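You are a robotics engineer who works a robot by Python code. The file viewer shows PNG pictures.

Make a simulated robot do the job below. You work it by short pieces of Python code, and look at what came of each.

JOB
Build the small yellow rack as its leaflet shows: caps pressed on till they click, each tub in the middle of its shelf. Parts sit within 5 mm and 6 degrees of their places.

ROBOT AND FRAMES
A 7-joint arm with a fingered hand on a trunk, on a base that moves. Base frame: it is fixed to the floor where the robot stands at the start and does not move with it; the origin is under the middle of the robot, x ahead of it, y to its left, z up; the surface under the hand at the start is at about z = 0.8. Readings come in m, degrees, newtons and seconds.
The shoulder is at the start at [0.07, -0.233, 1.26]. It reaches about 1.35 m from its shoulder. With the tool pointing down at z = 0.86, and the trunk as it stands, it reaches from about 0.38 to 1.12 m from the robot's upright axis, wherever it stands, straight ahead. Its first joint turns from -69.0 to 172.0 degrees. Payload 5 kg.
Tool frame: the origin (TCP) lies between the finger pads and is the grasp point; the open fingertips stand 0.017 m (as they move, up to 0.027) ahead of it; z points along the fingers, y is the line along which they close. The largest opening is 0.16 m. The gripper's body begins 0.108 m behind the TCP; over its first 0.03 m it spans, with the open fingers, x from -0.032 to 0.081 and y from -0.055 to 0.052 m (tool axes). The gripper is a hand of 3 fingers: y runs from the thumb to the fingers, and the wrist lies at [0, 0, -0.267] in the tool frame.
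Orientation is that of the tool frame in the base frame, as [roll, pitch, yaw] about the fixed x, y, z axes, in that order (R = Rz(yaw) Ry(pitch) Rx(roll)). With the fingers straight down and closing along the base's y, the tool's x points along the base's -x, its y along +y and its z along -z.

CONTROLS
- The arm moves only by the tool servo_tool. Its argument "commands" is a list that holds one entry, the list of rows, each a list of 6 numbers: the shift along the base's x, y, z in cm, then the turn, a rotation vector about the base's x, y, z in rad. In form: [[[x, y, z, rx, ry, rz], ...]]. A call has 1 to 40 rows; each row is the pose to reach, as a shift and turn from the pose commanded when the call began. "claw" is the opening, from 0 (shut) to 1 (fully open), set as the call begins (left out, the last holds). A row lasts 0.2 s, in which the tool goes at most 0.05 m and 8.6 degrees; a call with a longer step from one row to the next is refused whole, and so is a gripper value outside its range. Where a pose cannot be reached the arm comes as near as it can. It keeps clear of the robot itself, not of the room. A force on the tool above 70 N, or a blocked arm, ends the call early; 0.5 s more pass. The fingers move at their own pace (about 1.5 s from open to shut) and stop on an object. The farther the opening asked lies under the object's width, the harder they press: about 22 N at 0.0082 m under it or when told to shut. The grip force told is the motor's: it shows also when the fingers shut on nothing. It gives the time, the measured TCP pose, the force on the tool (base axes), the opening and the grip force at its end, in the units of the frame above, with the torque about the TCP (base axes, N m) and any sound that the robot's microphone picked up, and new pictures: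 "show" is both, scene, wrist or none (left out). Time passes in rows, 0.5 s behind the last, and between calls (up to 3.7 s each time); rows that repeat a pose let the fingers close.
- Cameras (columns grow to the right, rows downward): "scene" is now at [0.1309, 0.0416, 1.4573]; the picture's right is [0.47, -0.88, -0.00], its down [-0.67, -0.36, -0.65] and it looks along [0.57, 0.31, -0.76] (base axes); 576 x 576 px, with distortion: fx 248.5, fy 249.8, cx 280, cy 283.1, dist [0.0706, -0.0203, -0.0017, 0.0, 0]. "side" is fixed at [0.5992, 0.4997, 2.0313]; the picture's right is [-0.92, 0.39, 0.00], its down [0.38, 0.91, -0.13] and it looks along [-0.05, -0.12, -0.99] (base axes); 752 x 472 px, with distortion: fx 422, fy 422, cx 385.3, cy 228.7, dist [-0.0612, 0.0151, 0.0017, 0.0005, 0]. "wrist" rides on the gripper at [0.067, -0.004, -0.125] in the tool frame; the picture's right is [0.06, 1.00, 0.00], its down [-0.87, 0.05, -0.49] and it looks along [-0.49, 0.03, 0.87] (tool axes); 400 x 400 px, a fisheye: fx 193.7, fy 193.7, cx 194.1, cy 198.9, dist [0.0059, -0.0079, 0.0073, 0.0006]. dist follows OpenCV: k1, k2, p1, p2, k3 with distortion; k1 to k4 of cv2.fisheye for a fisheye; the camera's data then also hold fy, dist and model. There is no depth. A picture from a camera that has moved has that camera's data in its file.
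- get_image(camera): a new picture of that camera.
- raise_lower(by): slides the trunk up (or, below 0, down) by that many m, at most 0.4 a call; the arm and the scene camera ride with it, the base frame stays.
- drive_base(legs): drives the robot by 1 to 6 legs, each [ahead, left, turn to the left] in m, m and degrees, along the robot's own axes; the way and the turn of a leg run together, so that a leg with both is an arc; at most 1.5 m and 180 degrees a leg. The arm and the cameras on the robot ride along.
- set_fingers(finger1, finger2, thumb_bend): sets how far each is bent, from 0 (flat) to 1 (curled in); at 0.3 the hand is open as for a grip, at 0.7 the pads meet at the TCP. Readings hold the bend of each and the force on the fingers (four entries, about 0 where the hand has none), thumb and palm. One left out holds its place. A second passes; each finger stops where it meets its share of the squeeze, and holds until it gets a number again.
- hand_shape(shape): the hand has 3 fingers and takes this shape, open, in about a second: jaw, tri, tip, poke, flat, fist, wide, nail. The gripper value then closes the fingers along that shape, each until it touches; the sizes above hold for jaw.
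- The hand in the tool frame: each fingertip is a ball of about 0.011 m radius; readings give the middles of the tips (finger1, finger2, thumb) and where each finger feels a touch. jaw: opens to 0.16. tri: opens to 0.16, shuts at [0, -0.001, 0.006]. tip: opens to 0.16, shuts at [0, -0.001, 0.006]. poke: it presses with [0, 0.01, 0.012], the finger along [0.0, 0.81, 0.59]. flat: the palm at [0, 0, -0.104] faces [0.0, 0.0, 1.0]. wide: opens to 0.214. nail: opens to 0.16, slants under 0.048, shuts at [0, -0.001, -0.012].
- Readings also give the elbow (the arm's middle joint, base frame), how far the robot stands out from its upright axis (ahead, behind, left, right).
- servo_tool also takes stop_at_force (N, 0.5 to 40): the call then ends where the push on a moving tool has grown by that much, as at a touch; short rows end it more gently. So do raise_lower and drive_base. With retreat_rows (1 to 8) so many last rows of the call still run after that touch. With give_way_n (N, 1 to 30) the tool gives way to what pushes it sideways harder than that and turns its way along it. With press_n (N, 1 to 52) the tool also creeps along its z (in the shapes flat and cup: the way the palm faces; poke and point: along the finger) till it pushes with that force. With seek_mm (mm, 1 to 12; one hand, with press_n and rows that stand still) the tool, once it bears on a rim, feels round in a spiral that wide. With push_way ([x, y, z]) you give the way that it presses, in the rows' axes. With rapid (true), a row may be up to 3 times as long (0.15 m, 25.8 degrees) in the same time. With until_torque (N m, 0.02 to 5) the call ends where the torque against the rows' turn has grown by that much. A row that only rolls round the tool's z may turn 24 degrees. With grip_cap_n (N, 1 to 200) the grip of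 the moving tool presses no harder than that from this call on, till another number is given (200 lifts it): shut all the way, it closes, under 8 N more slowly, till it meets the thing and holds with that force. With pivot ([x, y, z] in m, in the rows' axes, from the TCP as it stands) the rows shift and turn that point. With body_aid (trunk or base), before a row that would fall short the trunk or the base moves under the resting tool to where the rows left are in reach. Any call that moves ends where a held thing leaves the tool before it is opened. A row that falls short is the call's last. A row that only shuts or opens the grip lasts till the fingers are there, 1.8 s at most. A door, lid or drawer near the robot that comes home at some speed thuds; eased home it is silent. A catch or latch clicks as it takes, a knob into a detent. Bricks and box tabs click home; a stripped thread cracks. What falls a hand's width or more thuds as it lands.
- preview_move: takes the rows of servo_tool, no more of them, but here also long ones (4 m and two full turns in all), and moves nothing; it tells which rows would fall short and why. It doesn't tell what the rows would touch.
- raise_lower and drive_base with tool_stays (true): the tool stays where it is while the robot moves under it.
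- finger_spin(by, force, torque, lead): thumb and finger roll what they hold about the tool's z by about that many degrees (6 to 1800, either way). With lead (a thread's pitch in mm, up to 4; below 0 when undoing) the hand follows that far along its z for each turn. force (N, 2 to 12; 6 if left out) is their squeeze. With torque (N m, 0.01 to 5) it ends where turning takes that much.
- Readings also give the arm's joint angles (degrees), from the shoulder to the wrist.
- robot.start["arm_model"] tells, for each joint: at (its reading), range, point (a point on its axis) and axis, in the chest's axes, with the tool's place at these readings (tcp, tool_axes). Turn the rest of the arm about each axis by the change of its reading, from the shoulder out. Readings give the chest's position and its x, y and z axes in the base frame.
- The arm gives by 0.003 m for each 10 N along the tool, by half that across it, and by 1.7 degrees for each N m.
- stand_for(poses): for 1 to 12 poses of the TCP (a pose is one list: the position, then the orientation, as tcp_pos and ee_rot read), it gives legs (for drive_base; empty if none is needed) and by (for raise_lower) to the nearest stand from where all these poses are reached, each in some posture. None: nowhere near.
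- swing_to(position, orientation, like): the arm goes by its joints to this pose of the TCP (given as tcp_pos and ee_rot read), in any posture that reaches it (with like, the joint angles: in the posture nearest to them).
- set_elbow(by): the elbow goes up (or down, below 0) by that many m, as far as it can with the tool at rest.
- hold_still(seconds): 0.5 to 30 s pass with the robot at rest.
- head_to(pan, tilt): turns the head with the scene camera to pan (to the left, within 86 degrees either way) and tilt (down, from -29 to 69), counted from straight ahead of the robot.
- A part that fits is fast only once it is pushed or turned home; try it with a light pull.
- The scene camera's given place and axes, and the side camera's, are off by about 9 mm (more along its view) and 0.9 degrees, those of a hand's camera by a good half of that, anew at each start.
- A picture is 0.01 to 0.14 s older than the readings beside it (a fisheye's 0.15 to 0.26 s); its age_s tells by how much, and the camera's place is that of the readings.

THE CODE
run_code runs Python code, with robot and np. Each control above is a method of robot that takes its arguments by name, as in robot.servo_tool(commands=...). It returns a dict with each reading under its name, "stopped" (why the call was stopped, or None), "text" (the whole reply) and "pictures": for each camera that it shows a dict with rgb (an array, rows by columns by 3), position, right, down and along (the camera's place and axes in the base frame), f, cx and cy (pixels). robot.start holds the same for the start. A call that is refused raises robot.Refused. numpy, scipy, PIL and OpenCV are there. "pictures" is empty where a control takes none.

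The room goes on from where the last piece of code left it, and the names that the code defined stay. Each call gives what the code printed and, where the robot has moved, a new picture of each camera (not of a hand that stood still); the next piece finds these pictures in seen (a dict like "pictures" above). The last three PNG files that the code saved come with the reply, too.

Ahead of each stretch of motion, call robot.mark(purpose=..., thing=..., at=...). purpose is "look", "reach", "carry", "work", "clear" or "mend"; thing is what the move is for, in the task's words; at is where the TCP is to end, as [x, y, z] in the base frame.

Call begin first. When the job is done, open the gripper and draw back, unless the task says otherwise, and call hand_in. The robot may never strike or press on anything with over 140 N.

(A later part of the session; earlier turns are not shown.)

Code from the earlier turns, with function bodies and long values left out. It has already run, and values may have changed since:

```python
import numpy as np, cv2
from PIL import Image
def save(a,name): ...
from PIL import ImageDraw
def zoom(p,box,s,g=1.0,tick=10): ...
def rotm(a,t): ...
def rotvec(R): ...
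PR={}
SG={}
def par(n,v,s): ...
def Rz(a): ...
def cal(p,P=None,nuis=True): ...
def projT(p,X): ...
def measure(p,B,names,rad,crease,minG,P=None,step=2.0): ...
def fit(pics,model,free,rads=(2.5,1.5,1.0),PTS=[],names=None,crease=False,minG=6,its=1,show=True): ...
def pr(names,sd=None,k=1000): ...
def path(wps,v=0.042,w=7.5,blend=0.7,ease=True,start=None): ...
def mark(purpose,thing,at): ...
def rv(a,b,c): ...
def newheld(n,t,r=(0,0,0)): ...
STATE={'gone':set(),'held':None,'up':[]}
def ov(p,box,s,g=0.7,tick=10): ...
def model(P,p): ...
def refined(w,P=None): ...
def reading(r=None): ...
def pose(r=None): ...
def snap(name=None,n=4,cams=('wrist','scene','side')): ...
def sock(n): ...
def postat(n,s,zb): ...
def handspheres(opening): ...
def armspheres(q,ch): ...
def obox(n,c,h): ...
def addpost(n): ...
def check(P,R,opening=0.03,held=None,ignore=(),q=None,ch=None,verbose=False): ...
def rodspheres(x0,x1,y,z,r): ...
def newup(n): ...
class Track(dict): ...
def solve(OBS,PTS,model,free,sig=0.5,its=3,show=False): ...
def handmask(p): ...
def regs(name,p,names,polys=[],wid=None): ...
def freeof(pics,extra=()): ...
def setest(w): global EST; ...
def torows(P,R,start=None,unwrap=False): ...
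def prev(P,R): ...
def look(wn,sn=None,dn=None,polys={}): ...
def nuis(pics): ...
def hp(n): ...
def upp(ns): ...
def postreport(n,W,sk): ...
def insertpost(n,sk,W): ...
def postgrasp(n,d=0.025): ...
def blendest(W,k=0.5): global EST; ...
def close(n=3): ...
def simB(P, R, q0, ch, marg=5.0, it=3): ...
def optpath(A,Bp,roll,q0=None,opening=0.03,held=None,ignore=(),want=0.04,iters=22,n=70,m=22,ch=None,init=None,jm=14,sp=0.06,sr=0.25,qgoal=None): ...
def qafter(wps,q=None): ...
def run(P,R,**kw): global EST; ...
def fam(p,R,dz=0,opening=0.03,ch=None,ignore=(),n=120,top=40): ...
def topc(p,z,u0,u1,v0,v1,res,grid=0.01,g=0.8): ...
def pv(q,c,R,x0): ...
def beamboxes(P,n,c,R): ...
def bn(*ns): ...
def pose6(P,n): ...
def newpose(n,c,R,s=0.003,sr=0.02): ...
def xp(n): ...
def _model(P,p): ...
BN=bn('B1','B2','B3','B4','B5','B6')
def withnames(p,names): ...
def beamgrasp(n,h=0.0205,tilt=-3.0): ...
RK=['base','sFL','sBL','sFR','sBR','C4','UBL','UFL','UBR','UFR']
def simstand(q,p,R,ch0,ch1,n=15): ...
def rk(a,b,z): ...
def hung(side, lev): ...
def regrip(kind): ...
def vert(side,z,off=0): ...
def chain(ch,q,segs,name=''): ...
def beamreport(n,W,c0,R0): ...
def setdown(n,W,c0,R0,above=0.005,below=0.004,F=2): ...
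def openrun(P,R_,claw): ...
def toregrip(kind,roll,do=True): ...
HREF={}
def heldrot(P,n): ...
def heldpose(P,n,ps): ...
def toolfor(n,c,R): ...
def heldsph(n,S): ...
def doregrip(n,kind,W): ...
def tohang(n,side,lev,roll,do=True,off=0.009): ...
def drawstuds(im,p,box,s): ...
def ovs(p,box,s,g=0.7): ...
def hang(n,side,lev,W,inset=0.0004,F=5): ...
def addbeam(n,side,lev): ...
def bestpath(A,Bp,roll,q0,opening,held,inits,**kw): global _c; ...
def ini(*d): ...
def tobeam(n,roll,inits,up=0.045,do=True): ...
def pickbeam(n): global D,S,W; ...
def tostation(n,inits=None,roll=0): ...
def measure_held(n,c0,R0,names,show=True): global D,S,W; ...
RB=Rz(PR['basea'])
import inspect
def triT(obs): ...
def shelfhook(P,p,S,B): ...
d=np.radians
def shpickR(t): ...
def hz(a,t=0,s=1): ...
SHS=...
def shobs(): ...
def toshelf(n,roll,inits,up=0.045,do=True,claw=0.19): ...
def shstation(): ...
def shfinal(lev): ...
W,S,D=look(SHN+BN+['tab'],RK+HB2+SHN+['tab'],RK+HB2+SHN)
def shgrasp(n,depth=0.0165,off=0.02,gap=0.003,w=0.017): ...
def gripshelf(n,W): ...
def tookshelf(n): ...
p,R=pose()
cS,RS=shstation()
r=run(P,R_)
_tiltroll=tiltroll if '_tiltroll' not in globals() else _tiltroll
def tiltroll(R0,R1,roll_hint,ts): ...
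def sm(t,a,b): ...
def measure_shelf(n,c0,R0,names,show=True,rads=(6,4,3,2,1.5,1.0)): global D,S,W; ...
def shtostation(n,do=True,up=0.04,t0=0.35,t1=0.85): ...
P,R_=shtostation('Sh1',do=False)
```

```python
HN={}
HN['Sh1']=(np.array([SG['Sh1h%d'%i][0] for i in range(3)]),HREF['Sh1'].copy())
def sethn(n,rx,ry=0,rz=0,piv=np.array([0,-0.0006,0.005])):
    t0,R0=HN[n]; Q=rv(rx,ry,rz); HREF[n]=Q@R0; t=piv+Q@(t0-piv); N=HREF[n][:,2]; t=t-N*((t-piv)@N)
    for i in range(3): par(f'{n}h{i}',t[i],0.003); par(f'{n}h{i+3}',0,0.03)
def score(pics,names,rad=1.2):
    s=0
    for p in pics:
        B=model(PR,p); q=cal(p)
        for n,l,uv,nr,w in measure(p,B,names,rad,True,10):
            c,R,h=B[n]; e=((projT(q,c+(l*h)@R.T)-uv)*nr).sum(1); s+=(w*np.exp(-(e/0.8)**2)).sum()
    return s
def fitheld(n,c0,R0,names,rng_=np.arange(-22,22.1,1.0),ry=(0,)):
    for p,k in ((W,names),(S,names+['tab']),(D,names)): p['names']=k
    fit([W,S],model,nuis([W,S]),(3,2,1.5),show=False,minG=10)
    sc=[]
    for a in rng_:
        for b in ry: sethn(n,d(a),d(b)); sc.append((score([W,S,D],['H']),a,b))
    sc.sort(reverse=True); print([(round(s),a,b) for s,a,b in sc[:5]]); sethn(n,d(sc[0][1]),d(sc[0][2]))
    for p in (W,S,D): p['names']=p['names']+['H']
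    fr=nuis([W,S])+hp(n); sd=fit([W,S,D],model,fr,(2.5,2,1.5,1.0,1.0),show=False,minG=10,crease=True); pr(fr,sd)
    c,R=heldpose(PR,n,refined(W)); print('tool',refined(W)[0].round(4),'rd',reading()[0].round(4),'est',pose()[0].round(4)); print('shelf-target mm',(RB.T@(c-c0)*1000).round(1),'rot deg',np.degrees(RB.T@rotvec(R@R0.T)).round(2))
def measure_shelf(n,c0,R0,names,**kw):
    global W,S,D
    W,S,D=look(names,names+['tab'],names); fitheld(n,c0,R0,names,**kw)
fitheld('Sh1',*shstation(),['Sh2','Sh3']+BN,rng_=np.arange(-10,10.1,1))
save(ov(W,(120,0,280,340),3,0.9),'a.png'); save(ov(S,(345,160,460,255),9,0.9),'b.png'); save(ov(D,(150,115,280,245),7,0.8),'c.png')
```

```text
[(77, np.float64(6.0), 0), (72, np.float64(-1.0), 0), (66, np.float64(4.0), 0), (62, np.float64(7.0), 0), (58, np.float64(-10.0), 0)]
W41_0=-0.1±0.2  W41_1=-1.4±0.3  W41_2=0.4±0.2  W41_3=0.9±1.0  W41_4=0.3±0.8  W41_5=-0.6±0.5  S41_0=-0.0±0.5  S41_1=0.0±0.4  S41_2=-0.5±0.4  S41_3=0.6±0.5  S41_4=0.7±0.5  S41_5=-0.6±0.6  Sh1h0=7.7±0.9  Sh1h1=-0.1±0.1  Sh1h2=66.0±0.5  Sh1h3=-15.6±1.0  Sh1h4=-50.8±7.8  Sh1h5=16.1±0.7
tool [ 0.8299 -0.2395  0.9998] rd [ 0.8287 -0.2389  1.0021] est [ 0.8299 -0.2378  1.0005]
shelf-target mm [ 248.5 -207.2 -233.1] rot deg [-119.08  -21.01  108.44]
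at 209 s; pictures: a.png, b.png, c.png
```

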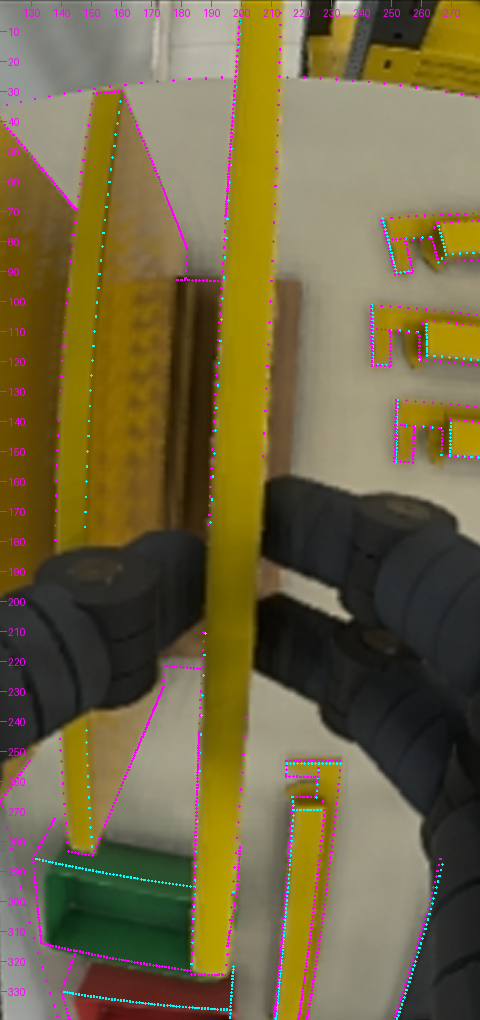

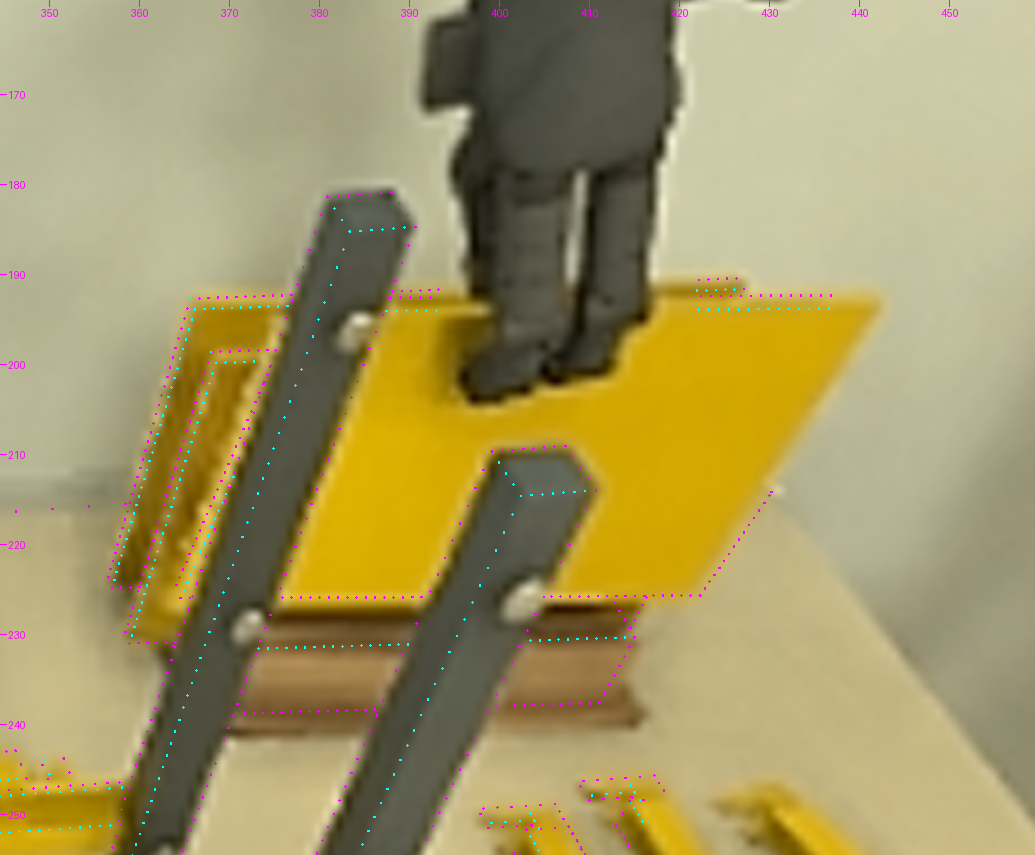

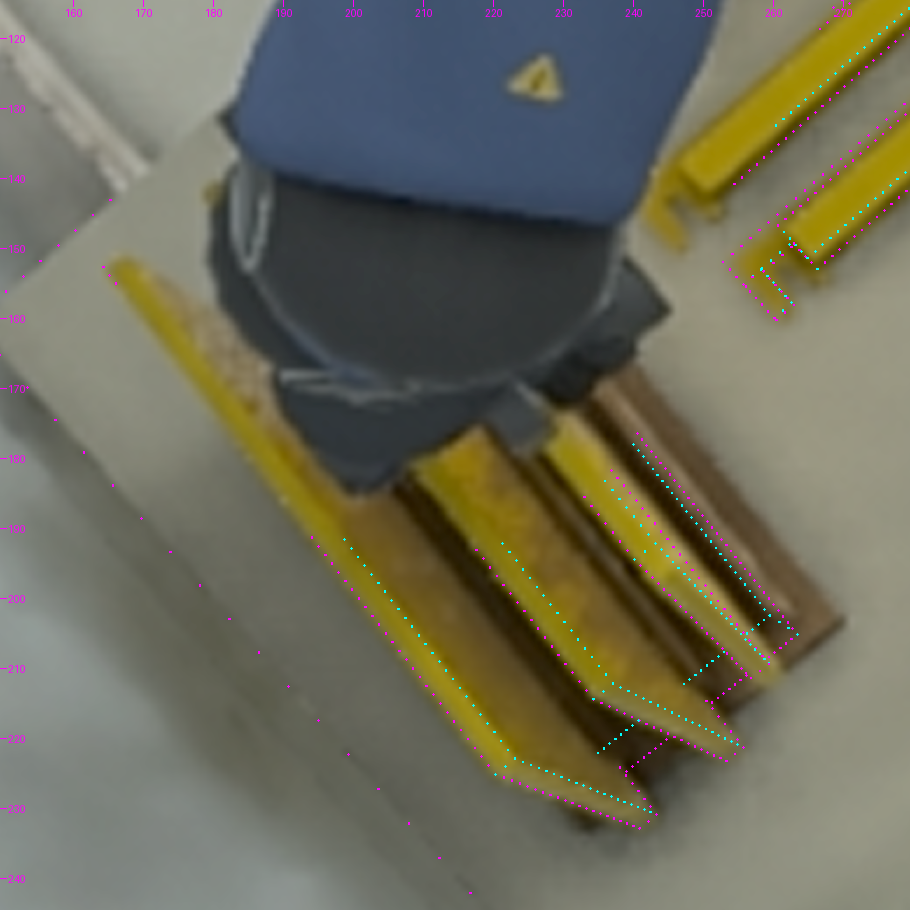

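```python
def drawbox(p,c,R,h,box,s,g=0.8,im=None,col=(255,0,0)):
    im=Image.fromarray(zoom(p,box,s,g) if im is None else im); dr=ImageDraw.Draw(im); q=cal(p)
    for ax in range(3):
        for a in (-1,1):
            for b in (-1,1):
                t=np.linspace(-1,1,60 if h[ax]>0.02 else 5); l=np.zeros((len(t),3)); l[:,ax]=t; l[:,(ax+1)%3]=a; l[:,(ax+2)%3]=b
                for x,y in (projT(q,c+(l*h)@R.T)-np.array(box[:2])+0.5)*s-0.5: dr.ellipse((x-0.8,y-0.8,x+0.8,y+0.8),fill=col)
    return np.array(im)
c,R,h=model(PR,D)['H']; print(c,R.round(3),h)
save(drawbox(D,c,R,h,(180,130,280,230),9),'a.png')
```

```text
[ 0.8336 -0.2645  0.9384] [[ 0.04  -0.084  0.996]
 [ 0.998 -0.041 -0.044]
 [ 0.045  0.996  0.083]] [0.1265 0.0791 0.0045]
at 209 s; pictures: a.png
```

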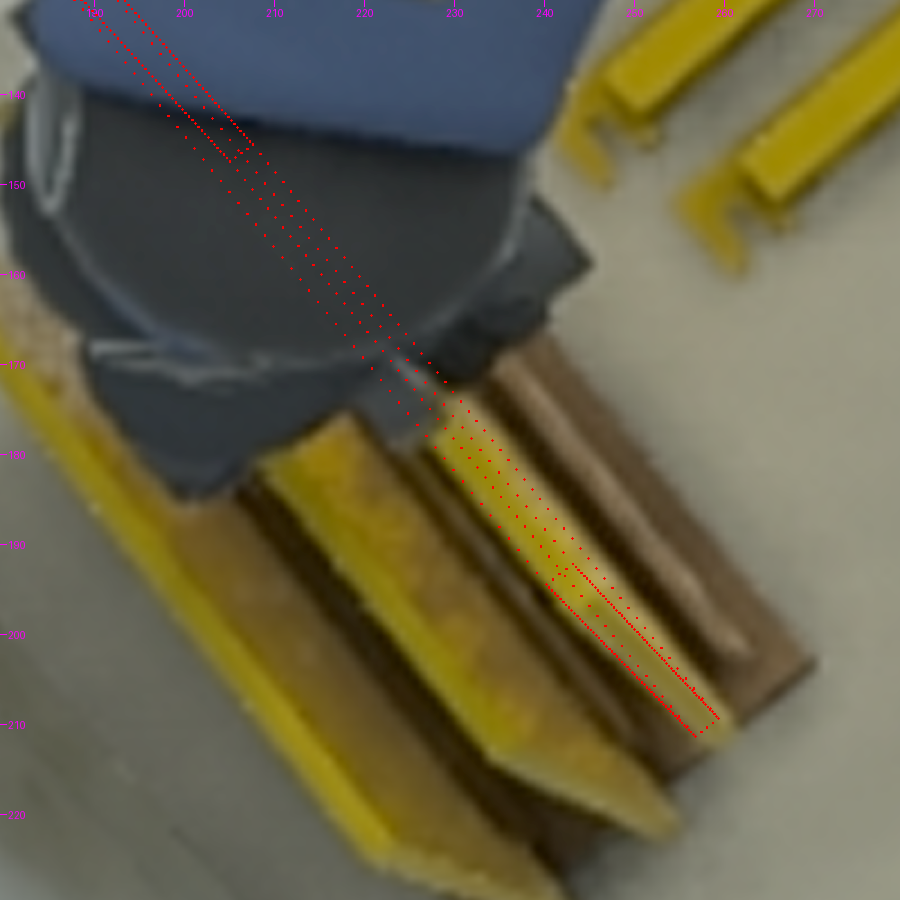

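```python
PIV={}
def heldt(P,n):
    t=np.array([P[f'{n}h{i}'] for i in range(3)])
    if n in PIV: t=t+PIV[n][0]+rv(P[n+'h3'],P[n+'h4'],P[n+'h5'])@PIV[n][1]
    return t
def heldpose(P,n,ps):
    o,R=ps; return o+R@heldt(P,n),R@heldrot(P,n)
def toolfor(n,c,R):
    Rt=R@heldrot(PR,n).T; return c-Rt@heldt(PR,n),Rt
def heldsph(n,S): return np.c_[heldt(PR,n)+S[:,:3]@heldrot(PR,n).T,S[:,3]]
def sethn(n,rx,ry=0,rz=0,piv=np.array([0,-0.0006,0.005])):
    t0,R0=HN[n]; Q=rv(rx,ry,rz); HREF[n]=Q@R0; a=Q@(t0-piv); N=HREF[n][:,2]; PIV[n]=(piv,a-N*(a@N))
    for i in range(3): par(f'{n}h{i}',0,(0.0015,0.0015,0.0015)[i]); par(f'{n}h{i+3}',0,0.03)
fitheld('Sh1',*shstation(),['Sh2','Sh3']+BN,rng_=np.arange(2,8.1,1))
c,R,h=model(PR,D)['H']; print(c,R.round(3))
save(drawbox(D,c,R,h,(210,160,280,230),9),'a.png'); save(ov(S,(345,160,460,255),9,0.9),'b.png')
```

```text
[(77, np.float64(6.0), 0), (66, np.float64(4.0), 0), (62, np.float64(7.0), 0), (57, np.float64(5.0), 0), (50, np.float64(8.0), 0)]
W41_0=-0.1±0.2  W41_1=-1.4±0.3  W41_2=0.4±0.2  W41_3=1.0±1.0  W41_4=0.3±0.8  W41_5=-0.6±0.5  S41_0=-0.0±0.5  S41_1=0.0±0.4  S41_2=-0.5±0.4  S41_3=0.6±0.5  S41_4=0.7±0.5  S41_5=-0.5±0.6  Sh1h0=0.4±0.9  Sh1h1=0.9±0.1  Sh1h2=-1.5±0.5  Sh1h3=-15.5±1.0  Sh1h4=-26.5±6.9  Sh1h5=16.2±0.7
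tool [ 0.8299 -0.2395  0.9998] rd [ 0.8287 -0.2389  1.0021] est [ 0.8299 -0.2378  1.0005]
shelf-target mm [ 249.  -202.4 -235.6] rot deg [-119.85  -19.65  109.25]
[ 0.834  -0.2596  0.9359] [[ 0.042 -0.083  0.996]
 [ 0.999 -0.017 -0.043]
 [ 0.02   0.996  0.082]]
at 209 s; pictures: a.png, b.png
```

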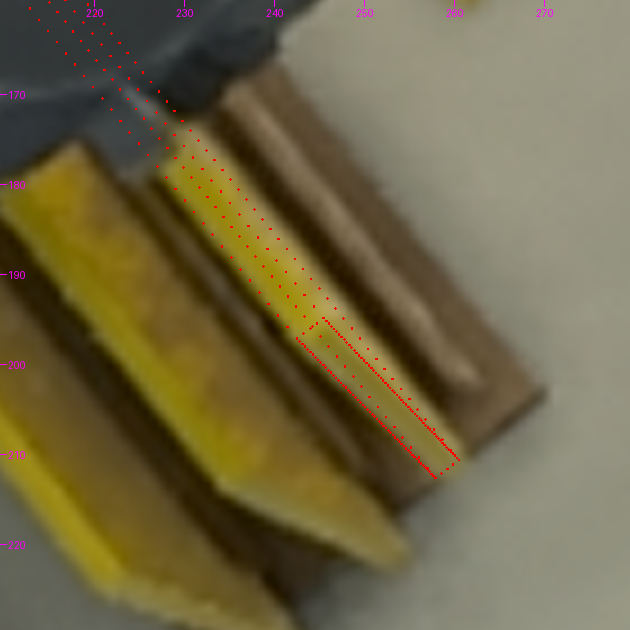

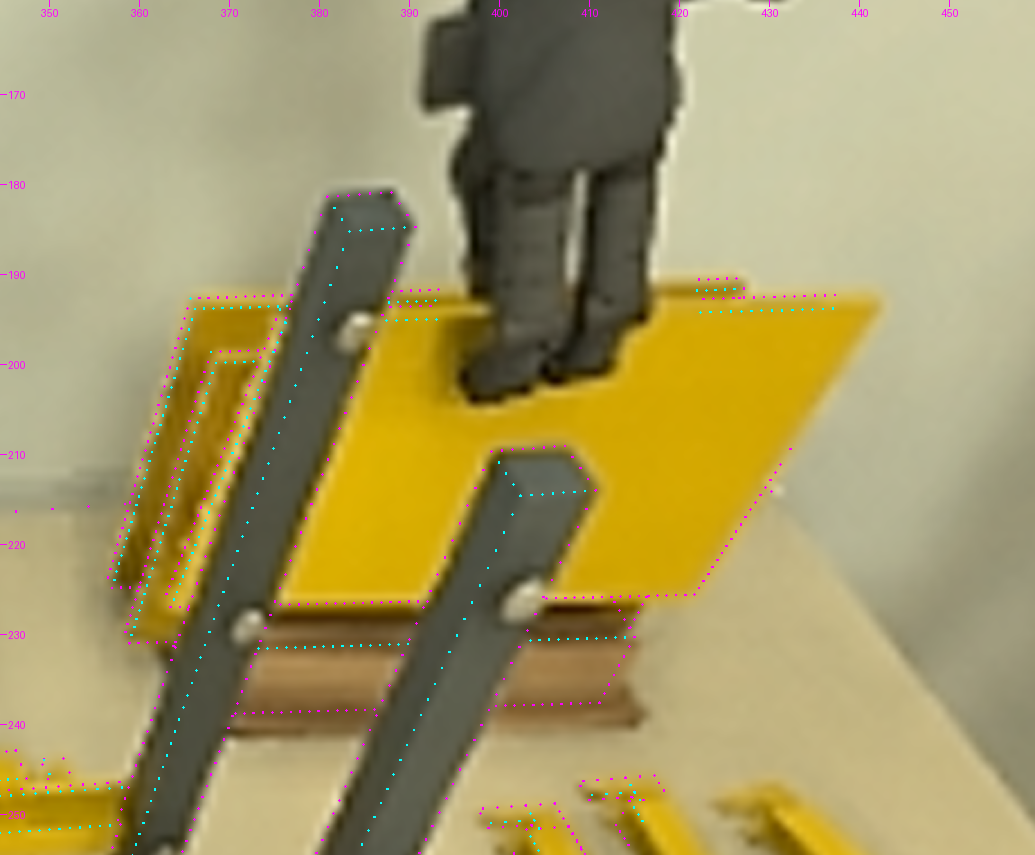

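```python
def rehn(n): HN[n]=(heldt(PR,n),heldrot(PR,n))
rehn('Sh1'); print(HN['Sh1'][1].round(3))
sethn('Sh1',d(8)); print(heldt(PR,'Sh1'))
for t0,t1 in ((0.15,0.95),):
    P,R_=shtostation('Sh1',do=False,t0=t0,t1=t1)
q=check(P,R_,0.01,heldsph('Sh1',SHS),verbose=True)
```

```text
[[-0.959  0.283 -0.006]
 [ 0.007  0.003 -1.   ]
 [-0.283 -0.959 -0.005]]
[ 0.0023 -0.0096  0.0664]
psi -158.74903222035366 [  4.4 -11.9   1. ]
costs [3.42, 2.96]
rows 29 ik True margin (3, 2) qend [ 116.  144. -117.  132.   -6.   20.   69.] elbow [-0.18 -0.38  1.14]
   [(('held', 'Sh2'), (0.006, 0)), (('held', 'stand'), (0.018, 0)), (('hand', 'UFR'), (0.025, 28)), (('hand', 'Sh2'), (0.029, 0)), (('held', 'UFR'), (0.037, 20)), (('held', 'UBR'), (0.039, 28)), (('held', 'Sh3'), (0.051, 0))]
every row is in reach
lever y [-0.019 -0.019 -0.018 -0.016 -0.013 -0.009 -0.006 -0.004 -0.002 -0.   ]
0 [ 0.822 -0.237  1.002] [-42. 130.  -5.  83. -48.  21. -41.] True (0.006, 'held', 'Sh2') [ 0.44 -0.18  1.59]
1 [ 0.792 -0.234  1.008] [-37. 129.  -7.  88. -49.  18. -40.] True (0.023, 'held', 'stand') [ 0.42 -0.2   1.6 ]
2 [ 0.752 -0.23   1.016] [-32. 128.  -9.  94. -51.  15. -38.] True (0.038, 'held', 'stand') [ 0.39 -0.22  1.62]
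3 [ 0.712 -0.228  1.024] [-26. 127. -12.  99. -54.  14. -33.] True (0.064, 'held', 'beams') [ 0.37 -0.24  1.63]
4 [ 0.671 -0.226  1.034] [-21. 126. -15. 104. -56.  13. -27.] True (0.053, 'held', 'UBR') [ 0.34 -0.26  1.64]
5 [ 0.632 -0.226  1.045] [-16. 125. -17. 107. -59.  15. -21.] True (0.053, 'held', 'UBR') [ 0.32 -0.27  1.64]
6 [ 0.597 -0.227  1.056] [-12. 125. -20. 109. -62.  19. -17.] True (0.059, 'held', 'UBR') [ 0.3  -0.28  1.65]
7 [ 0.567 -0.228  1.069] [ -8. 125. -22. 109. -64.  25. -14.] True (0.065, 'held', 'UBR') [ 0.28 -0.29  1.65]
8 [ 0.542 -0.231  1.083] [ -5. 125. -25. 108. -66.  30. -11.] True (0.072, 'held', 'UBR') [ 0.27 -0.3   1.65]
9 [ 0.521 -0.233  1.098] [ -1. 125. -28. 107. -68.  36.  -9.] True (0.081, 'held', 'UBR') [ 0.25 -0.31  1.65]
10 [ 0.504 -0.236  1.115] [  4. 124. -32. 106. -69.  42.  -7.] True (0.088, 'held', 'UFR') [ 0.23 -0.33  1.65]
11 [ 0.491 -0.239  1.132] [  8. 124. -35. 104. -70.  48.  -5.] True (0.087, 'held', 'UFR') [ 0.21 -0.34  1.65]
12 [ 0.481 -0.241  1.151] [ 12. 124. -39. 103. -71.  53.  -4.] True (0.088, 'held', 'UFR') [ 0.18 -0.35  1.65]
13 [ 0.473 -0.243  1.17 ] [ 17. 125. -43. 101. -71.  59.  -1.] True (0.09, 'held', 'UFR') [ 0.16 -0.36  1.64]
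14 [ 0.469 -0.244  1.19 ] [ 22. 124. -46. 100. -72.  63.   2.] True (0.09, 'held', 'UFR') [ 0.14 -0.37  1.63]
15 [ 0.467 -0.244  1.209] [ 29. 124. -50. 100. -71.  67.   6.] True (0.09, 'held', 'UFR') [ 0.11 -0.39  1.62]
16 [ 0.467 -0.243  1.228] [ 38. 124. -54.  99. -71.  69.  13.] True (0.083, 'held', 'UFR') [ 0.07 -0.41  1.59]
17 [ 0.468 -0.24   1.247] [ 49. 124. -59. 100. -69.  70.  21.] True (0.071, 'held', 'UFR') [ 0.03 -0.42  1.55]
18 [ 0.472 -0.236  1.263] [ 61. 124. -64. 101. -67.  69.  31.] True (0.056, 'held', 'UFR') [-0.   -0.44  1.5 ]
19 [ 0.476 -0.23   1.278] [ 75. 125. -69. 104. -63.  66.  42.] True (0.041, 'held', 'UFR') [-0.04 -0.45  1.44]
20 [ 0.482 -0.223  1.289] [ 87. 127. -74. 107. -59.  62.  52.] True (0.037, 'held', 'UFR') [-0.07 -0.46  1.38]
21 [ 0.488 -0.213  1.297] [ 98. 129. -79. 110. -54.  57.  61.] True (0.05, 'held', 'UFR') [-0.09 -0.45  1.31]
22 [ 0.495 -0.2    1.299] [106. 133. -83. 115. -49.  51.  69.] True (0.065, 'held', 'UFR') [-0.11 -0.44  1.26]
23 [ 0.502 -0.186  1.297] [113. 136. -87. 119. -44.  43.  74.] True (0.079, 'held', 'UFR') [-0.13 -0.42  1.2 ]
24 [ 0.51  -0.169  1.287] [119. 140. -92. 124. -39.  35.  77.] True (0.084, 'held', 'UBR') [-0.14 -0.4   1.15]
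25 [ 0.517 -0.148  1.269] [124. 144. -99. 129. -34.  27.  76.] True (0.075, 'held', 'UBR') [-0.16 -0.38  1.1 ]
26 [ 0.525 -0.125  1.242] [ 114.  144. -109.  132.  -12.   21.   75.] True (0.059, 'held', 'UBR') [-0.19 -0.39  1.17]
27 [ 0.53  -0.107  1.218] [ 116.  144. -116.  132.   -7.   20.   70.] True (0.033, 'hand', 'UFR') [-0.18 -0.38  1.15]
28 [ 0.531 -0.102  1.211] [ 116.  144. -117.  132.   -6.   20.   69.] True (0.025, 'hand', 'UFR') [-0.18 -0.38  1.14]
rows 29 ik True margin (3, 2) qend [ 116.  144. -117.  132.   -6.   20.   69.] elbow [-0.18 -0.38  1.14]
   [(('held', 'Sh2'), (0.006, 0)), (('held', 'stand'), (0.018, 0)), (('hand', 'UFR'), (0.025, 28)), (('hand', 'Sh2'), (0.029, 0)), (('held', 'UFR'), (0.037, 20)), (('held', 'UBR'), (0.039, 28)), (('held', 'Sh3'), (0.051, 0))]
at 209 s; pictures: scene, wrist, side
```

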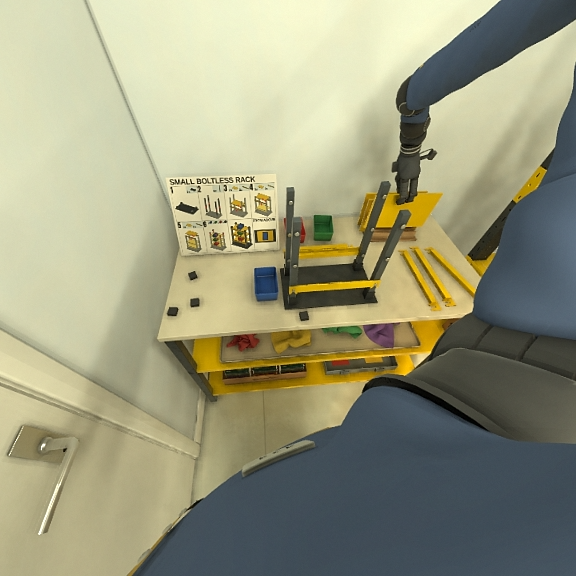

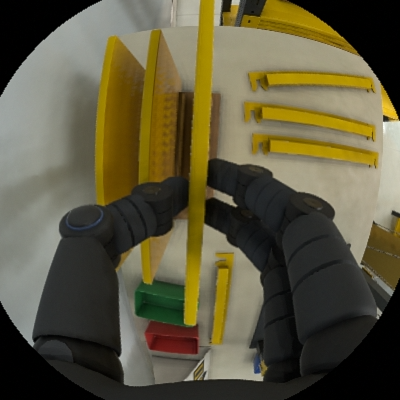

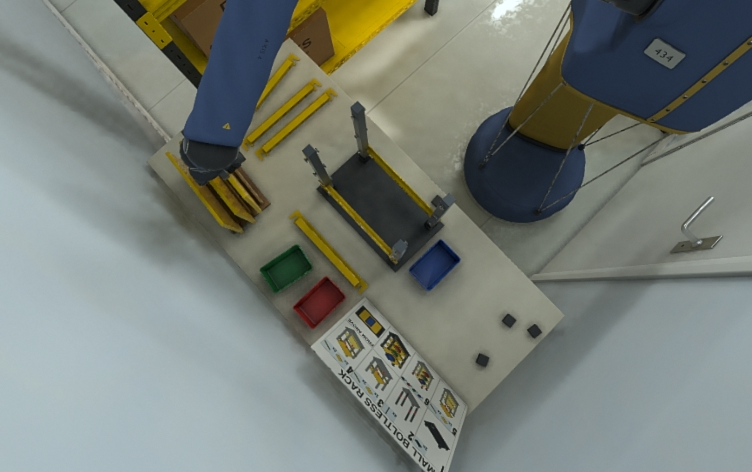

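```python
OPTSRC=inspect.getsource(optpath) if 'OPTSRC' not in globals() else OPTSRC
exec(OPTSRC.replace("qgoal=None):","qgoal=None,xc=None):").replace("        if qgoal is not None:","        if xc is not None: c+=xc(P,R,Q)\n        if qgoal is not None:"))
def levercost(n,lim=0.028):
    t=heldt(PR,n)-[0,0,0.005]
    def f(P,R,Q):
        a=R@t; lv=np.abs((np.cross(a,[0,0,-1])*R[...,1]).sum(-1)); return (np.maximum(lv-lim,0)**2).sum(1)*3000
    return f
def shtostation(n,do=True,up=0.04,t0=0.35,t1=0.85,inits=None,sr=0.08):
    p,R=pose(); cS,RS=shstation(); c,R0=heldpose(PR,n,(p,R)); Hr=heldrot(PR,n); tp=toolfor(n,cS+[0,0,up],RS)
    L=R0[:,0].copy(); L[2]=0; L/=np.linalg.norm(L); R1=rotm(L,np.pi/2)@R0
    psi=np.arctan2(RS[1,0],RS[0,0])-np.arctan2(L[1],L[0]); psi=(psi+np.pi*1.5)%(2*np.pi)-np.pi*1.5; dR=rotvec(RS@(Rz(psi)@R1).T)
    f=lambda t: rv(*(dR*t))@Rz(psi*(0.12*t+0.88*sm(t,0.05,t1)))@rotm(L,np.pi/2*(0.1*t+0.9*sm(t,t0,1)))@R0@Hr.T
    HS_=heldsph(n,SHS)
    mid=bestpath((p,R),tp,f,None,0.01,HS_,inits or [ini((-0.03,0,0.03),(0,-0.05,0.06),(0,-0.05,0.06)),ini((-0.1,0,0.0),(-0.08,-0.08,0.0),(-0.02,-0.08,0.05))],iters=28,n=70,m=24,want=0.04,sp=0.04,sr=sr,xc=levercost(n))
    P,R_=path(mid,w=8.0); check(P,R_,0.01,HS_); ok=prev(P,R_)
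    print('lever y',np.array([np.cross(heldpose(PR,n,(a,r))[0]-a,[0,0,-1])@r[:,1] for a,r in zip(P,R_)]).round(3)[::3])
    if ok and do: mark('carry','shelf',tp[0]-[0,0,up]); return run(P,R_)
    return P,R_
sethn('Sh1',d(5)); PL={}
for t0,t1 in ((0.3,0.6),(0.45,0.7)):
    print(t0,t1); PL[t0]=shtostation('Sh1',do=False,t0=t0,t1=t1); print(PL[t0][0][::3].round(2))
```

```text
0.3 0.6
costs [2.66, 2.64]
rows 27 ik True margin (3, 2) qend [ 116.  144. -115.  133.  -10.   18.   70.] elbow [-0.18 -0.38  1.14]
   [(('held', 'Sh2'), (0.008, 0)), (('held', 'stand'), (0.019, 0)), (('hand', 'UFR'), (0.026, 26)), (('hand', 'Sh2'), (0.032, 0)), (('held', 'UBR'), (0.039, 26)), (('held', 'UFR'), (0.039, 26)), (('held', 'Sh3'), (0.054, 0))]
every row is in reach
lever y [-0.019 -0.008  0.002  0.011  0.012  0.008 -0.    -0.006 -0.003]
[[ 0.82 -0.24  1.01]
 [ 0.76 -0.25  1.07]
 [ 0.71 -0.26  1.12]
 [ 0.67 -0.26  1.16]
 [ 0.64 -0.27  1.2 ]
 [ 0.62 -0.28  1.22]
 [ 0.6  -0.28  1.25]
 [ 0.56 -0.24  1.28]
 [ 0.54 -0.13  1.23]]
0.45 0.7
costs [2.61, 2.66]
rows 26 ik True margin (3, 2) qend [ 116.  144. -115.  133.  -10.   18.   70.] elbow [-0.18 -0.38  1.14]
   [(('held', 'Sh2'), (0.009, 0)), (('held', 'stand'), (0.018, 0)), (('hand', 'UFR'), (0.026, 25)), (('hand', 'Sh2'), (0.032, 0)), (('held', 'UBR'), (0.039, 25)), (('held', 'UFR'), (0.039, 25)), (('arm', 'big'), (0.049, 18))]
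every row is in reach
lever y [-0.018 -0.004  0.007  0.012  0.009  0.003 -0.003 -0.002 -0.   ]
[[ 0.82 -0.24  1.01]
 [ 0.76 -0.25  1.06]
 [ 0.71 -0.26  1.11]
 [ 0.67 -0.27  1.16]
 [ 0.64 -0.28  1.21]
 [ 0.62 -0.29  1.23]
 [ 0.6  -0.28  1.25]
 [ 0.56 -0.21  1.25]
 [ 0.53 -0.11  1.21]]
at 209 s; pictures: scene, wrist, side
```

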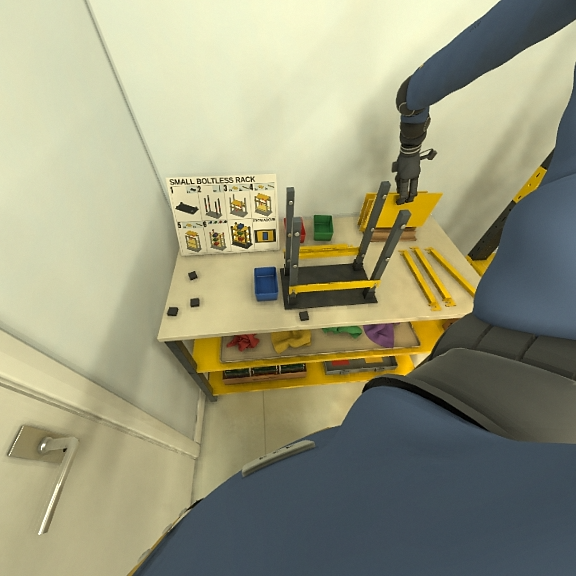

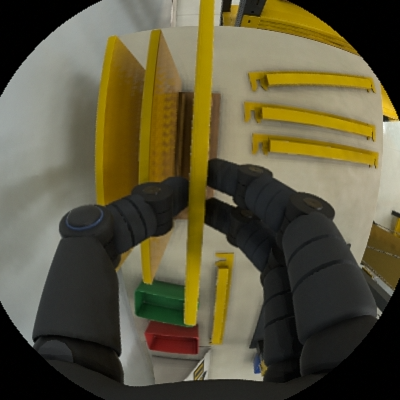

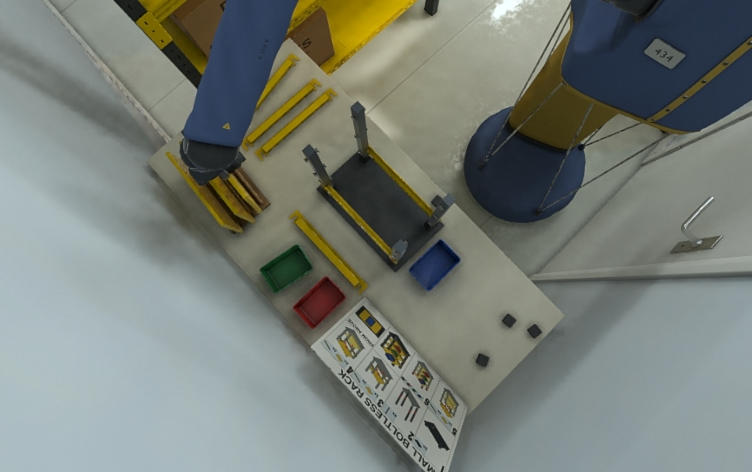

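```python
def shtostation(n,do=True,up=0.04,inits=None,sr=0.15,lim=0.03):
    p,R=pose(); cS,RS=shstation(); tp=toolfor(n,cS+[0,0,up],RS); HS_=heldsph(n,SHS)
    mid=bestpath((p,R),tp,140,None,0.01,HS_,inits or [[[-0.03,0,0.05,0,0.2,0],[0,-0.05,0.08,0,0.3,0],[0,-0.05,0.06,0,0.2,0]],[[-0.05,0,0.03,0,0,0],[-0.03,-0.06,0.06,0,0,0],[0,-0.06,0.06,0,0,0]]],iters=35,n=80,m=24,want=0.04,sp=0.04,sr=sr,xc=levercost(n,lim),qgoal=np.array([80,134,-108,134,15,13,75]))
    P,R_=path(mid,w=8.0); check(P,R_,0.01,HS_); ok=prev(P,R_)
    print('lever y',np.array([np.cross(heldpose(PR,n,(a,r))[0]-a,[0,0,-1])@r[:,1] for a,r in zip(P,R_)]).round(3)[::3])
    if ok and do: mark('carry','shelf',tp[0]-[0,0,up]); return run(P,R_)
    return P,R_
P,R_=shtostation('Sh1',do=False); q=check(P,R_,0.01,heldsph('Sh1',SHS),verbose=True)
```

```text
costs [2.84, 2.6]
rows 27 ik True margin (11, 4) qend [  89.  134. -116.  133.   20.   18.   74.] elbow [-0.14 -0.44  1.34]
   [(('held', 'Sh2'), (0.008, 0)), (('held', 'stand'), (0.018, 0)), (('hand', 'UFR'), (0.026, 26)), (('hand', 'Sh2'), (0.031, 0)), (('held', 'UBR'), (0.037, 19)), (('held', 'UFR'), (0.039, 26)), (('held', 'Sh3'), (0.053, 0))]
every row is in reach
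lever y [-0.019 -0.004  0.011  0.024  0.031  0.032  0.024  0.01   0.002]
0 [ 0.824 -0.236  1.006] [-42. 130.  -4.  83. -48.  21. -41.] True (0.008, 'held', 'Sh2') [ 0.44 -0.18  1.59]
1 [ 0.802 -0.229  1.024] [-36. 128.  -5.  86. -50.  22. -38.] True (0.023, 'held', 'Sh2') [ 0.41 -0.21  1.6 ]
2 [ 0.778 -0.221  1.046] [-29. 125.  -7.  89. -52.  22. -34.] True (0.036, 'held', 'Sh2') [ 0.38 -0.25  1.61]
3 [ 0.76  -0.217  1.063] [-22. 122.  -9.  91. -54.  23. -29.] True (0.042, 'held', 'Sh2') [ 0.35 -0.28  1.61]
4 [ 0.749 -0.215  1.078] [-15. 119. -11.  93. -56.  24. -24.] True (0.043, 'held', 'Sh2') [ 0.32 -0.31  1.6 ]
5 [ 0.742 -0.214  1.09 ] [ -9. 116. -13.  93. -57.  24. -19.] True (0.045, 'held', 'Sh2') [ 0.29 -0.33  1.58]
6 [ 0.738 -0.215  1.102] [ -2. 114. -16.  94. -58.  25. -14.] True (0.052, 'held', 'Sh2') [ 0.27 -0.35  1.57]
7 [ 0.737 -0.216  1.114] [  5. 112. -20.  94. -58.  25.  -9.] True (0.06, 'held', 'Sh2') [ 0.25 -0.37  1.55]
8 [ 0.738 -0.218  1.126] [ 13. 110. -24.  94. -58.  26.  -4.] True (0.068, 'held', 'Sh2') [ 0.23 -0.39  1.53]
9 [ 0.741 -0.221  1.138] [ 20. 110. -30.  94. -56.  27.   2.] True (0.075, 'held', 'Sh2') [ 0.21 -0.4   1.52]
10 [ 0.745 -0.223  1.15 ] [ 27. 109. -35.  94. -53.  27.   9.] True (0.08, 'held', 'Sh2') [ 0.2  -0.41  1.51]
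11 [ 0.749 -0.225  1.163] [ 33. 110. -41.  95. -50.  28.  16.] True (0.085, 'held', 'Sh2') [ 0.18 -0.42  1.5 ]
12 [ 0.754 -0.227  1.177] [ 39. 110. -46.  95. -46.  28.  23.] True (0.09, 'held', 'Sh2') [ 0.16 -0.42  1.5 ]
13 [ 0.759 -0.229  1.191] [ 45. 111. -51.  96. -41.  28.  30.] True (0.09, 'arm', 'big') [ 0.14 -0.43  1.49]
14 [ 0.763 -0.229  1.206] [ 50. 112. -56.  97. -36.  28.  37.] True (0.084, 'arm', 'big') [ 0.13 -0.44  1.48]
15 [ 0.765 -0.228  1.22 ] [ 56. 113. -61.  99. -31.  27.  44.] True (0.078, 'arm', 'big') [ 0.11 -0.44  1.47]
16 [ 0.764 -0.226  1.234] [ 61. 114. -66. 101. -26.  26.  51.] True (0.069, 'held', 'UBR') [ 0.09 -0.45  1.46]
17 [ 0.76  -0.221  1.247] [ 66. 115. -71. 103. -20.  25.  58.] True (0.054, 'held', 'UBR') [ 0.07 -0.45  1.44]
18 [ 0.75  -0.214  1.258] [ 71. 117. -77. 106. -14.  23.  65.] True (0.04, 'held', 'UBR') [ 0.05 -0.46  1.43]
19 [ 0.732 -0.203  1.265] [ 75. 119. -83. 109.  -7.  21.  70.] True (0.037, 'held', 'UBR') [ 0.02 -0.46  1.41]
20 [ 0.705 -0.187  1.267] [ 80. 121. -89. 114.  -0.  19.  75.] True (0.046, 'held', 'UBR') [-0.01 -0.46  1.4 ]
21 [ 0.67  -0.169  1.262] [ 83. 124. -95. 118.   6.  17.  77.] True (0.059, 'held', 'UBR') [-0.04 -0.46  1.38]
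22 [ 0.634 -0.151  1.253] [  85.  127. -101.  123.   11.   17.   78.] True (0.063, 'arm', 'big') [-0.07 -0.46  1.37]
23 [ 0.599 -0.134  1.24 ] [  87.  129. -106.  126.   15.   16.   77.] True (0.059, 'held', 'UBR') [-0.09 -0.45  1.36]
24 [ 0.564 -0.118  1.226] [  88.  132. -111.  130.   18.   17.   76.] True (0.05, 'held', 'UFR') [-0.12 -0.45  1.35]
25 [ 0.538 -0.105  1.215] [  89.  134. -115.  132.   20.   18.   74.] True (0.031, 'hand', 'UFR') [-0.13 -0.44  1.34]
26 [ 0.531 -0.102  1.212] [  89.  134. -116.  133.   20.   18.   74.] True (0.026, 'hand', 'UFR') [-0.14 -0.44  1.34]
rows 27 ik True margin (11, 4) qend [  89.  134. -116.  133.   20.   18.   74.] elbow [-0.14 -0.44  1.34]
   [(('held', 'Sh2'), (0.008, 0)), (('held', 'stand'), (0.018, 0)), (('hand', 'UFR'), (0.026, 26)), (('hand', 'Sh2'), (0.031, 0)), (('held', 'UBR'), (0.037, 19)), (('held', 'UFR'), (0.039, 26)), (('held', 'Sh3'), (0.053, 0))]
at 209 s; pictures: scene, wrist, side
```

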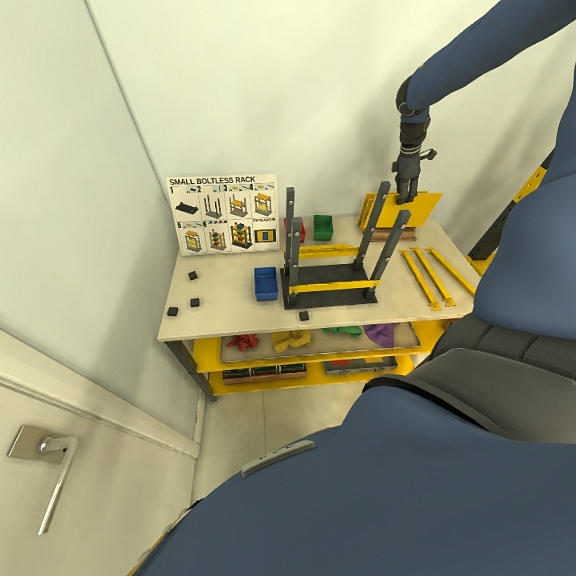

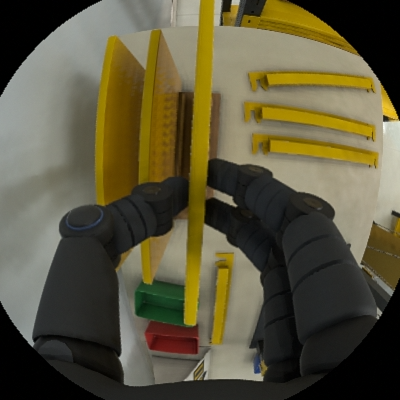

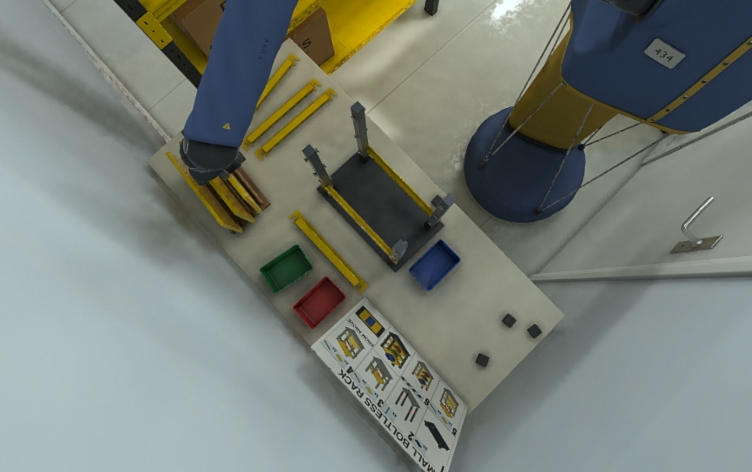

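```python
P=P.copy(); P[:,2]+=0.008*np.clip((np.arange(len(P))-8)/8,0,1)
tl=np.degrees(np.arcsin(np.abs([heldpose(PR,'Sh1',(a,r))[1][2,2] for a,r in zip(P,R_)]))); print(tl.round(0))
k=int(np.argmax(tl>36)); print(k)
PS,RS_=P,R_; SHPATH=(P.copy(),R_.copy())
mark('carry','shelf',P[-1]-[0,0,0.048])
Pa,Ra=path([(a,r) for a,r in zip(P[:k+1],R_[:k+1])],w=8.0); r=run(Pa,Ra); print(r['touch'],r['fingertips'],r['finger forces'])
```

```text
code112:2: RuntimeWarning: invalid value encountered in arcsin
  tl=np.degrees(np.arcsin(np.abs([heldpose(PR,'Sh1',(a,r))[1][2,2] for a,r in zip(P,R_)]))); print(tl.round(0))
[10. 10. 11. 10. 10.  8.  6.  4.  1.  3.  7. 11. 16. 22. 28. 34. 40. 47. 55. 62. 70. 76. 81. 85. 88. 89. nan]
16
t 213.2 tcpT [ 0.7633 -0.2268  1.244 ] rot [127.4, 27.7, 170.4] F [ 0.5  1.2 -1.8] M [-0.03  0.07  0.01] w 0.0053 g 22.0 q [58.8, 114.4, -64.2, 100.5, -25.4, 27.6, 52.4] chz 1.3549 stopped None
[[0.0146, 0.0048, 0.0053], [-0.0149, 0.0057, 0.0052], [0.0001, -0.0048, 0.005]] [[0.0158, 0.013, 0.0058], [-0.0147, 0.0126, 0.0071], [0.0002, -0.0132, 0.0038]] [11.2, 10.1, 0.0, 0.0, 22.6, 0.0]
at 213 s; pictures: scene, wrist, side
```

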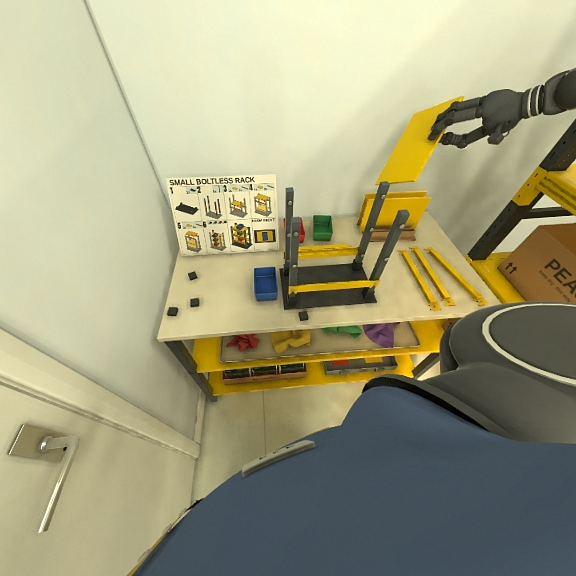

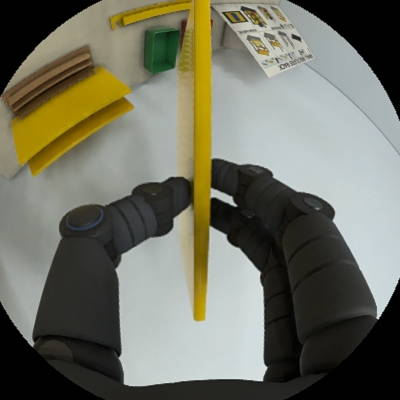

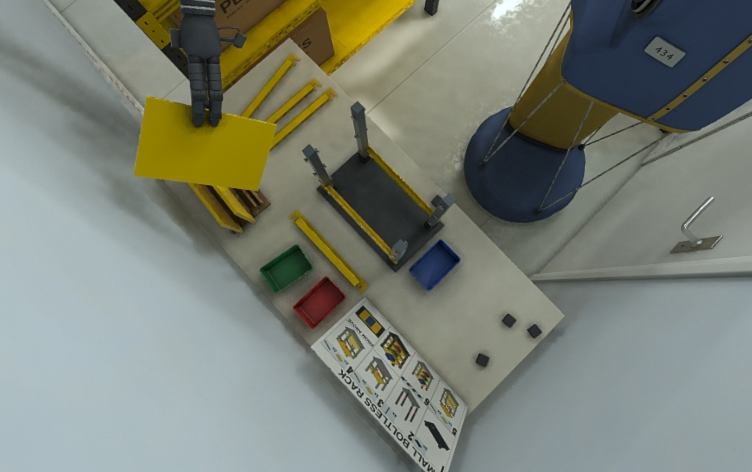

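```python
def fitheld(n,c0,R0,names,rng_=np.arange(-22,22.1,1.0),ry=(0,),rz=(0,)):
    for p,k in ((W,names),(S,names+['tab']),(D,names)): p['names']=k
    fit([W,S],model,nuis([W,S]),(3,2,1.5),show=False,minG=10)
    sc=[]
    for a in rng_:
        for b in ry:
            for g_ in rz: sethn(n,d(a),d(b),d(g_)); sc.append((score([W,S,D],['H'],2.0),float(a),float(b),float(g_)))
    sc.sort(reverse=True); print([(round(s[0]),)+s[1:] for s in sc[:5]]); sethn(n,*d(sc[0][1:]))
    for p in (W,S,D): p['names']=p['names']+['H']
    fr=nuis([W,S])+hp(n); sd=fit([W,S,D],model,fr,(3,2.5,2,1.5,1.0,1.0),show=False,minG=10,crease=True); pr(fr,sd)
    c,R=heldpose(PR,n,refined(W)); print('tool',refined(W)[0].round(4),'rd',reading()[0].round(4),'est',pose()[0].round(4)); print('shelf-target mm',(RB.T@(c-c0)*1000).round(1),'rot deg',np.degrees(RB.T@rotvec(R@R0.T)).round(2))
    print('in hand deg',np.degrees(rotvec(heldrot(PR,n)@HN[n][1].T)).round(1))
measure_shelf('Sh1',*shstation(),['Sh2','Sh3']+RK,rng_=np.arange(0,16,1.0),rz=(-2,0,2))
save(ov(W,(120,0,280,340),3,0.9),'a.png'); save(ov(S,(360,80,480,200),8,0.9),'b.png'); save(ov(D,(120,80,290,200),6,0.8),'c.png')
```

```text
[(92, 7.0, 0.0, -2.0), (90, 6.0, 0.0, -2.0), (89, 8.0, 0.0, 0.0), (86, 3.0, 0.0, 0.0), (86, 4.0, 0.0, 0.0)]
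W42_0=-0.6±0.5  W42_1=-0.4±0.5  W42_2=0.4±0.6  W42_3=1.2±1.2  W42_4=-2.2±1.2  W42_5=-0.3±1.1  S42_0=-0.0±0.4  S42_1=0.0±0.4  S42_2=-0.1±0.3  S42_3=0.3±0.5  S42_4=0.4±0.4  S42_5=-0.1±0.5  Sh1h0=-0.1±0.4  Sh1h1=1.7±0.1  Sh1h2=2.7±0.6  Sh1h3=17.4±2.3  Sh1h4=43.5±2.4  Sh1h5=20.1±1.3
tool [ 0.7635 -0.2274  1.2433] rd [ 0.7633 -0.2268  1.244 ] est [ 0.7641 -0.2258  1.2422]
shelf-target mm [ 219.9 -135.7   26.9] rot deg [-51.62  10.5   12.47]
in hand deg [ 8.   2.6 -1. ]
at 213 s; pictures: a.png, b.png, c.png
```

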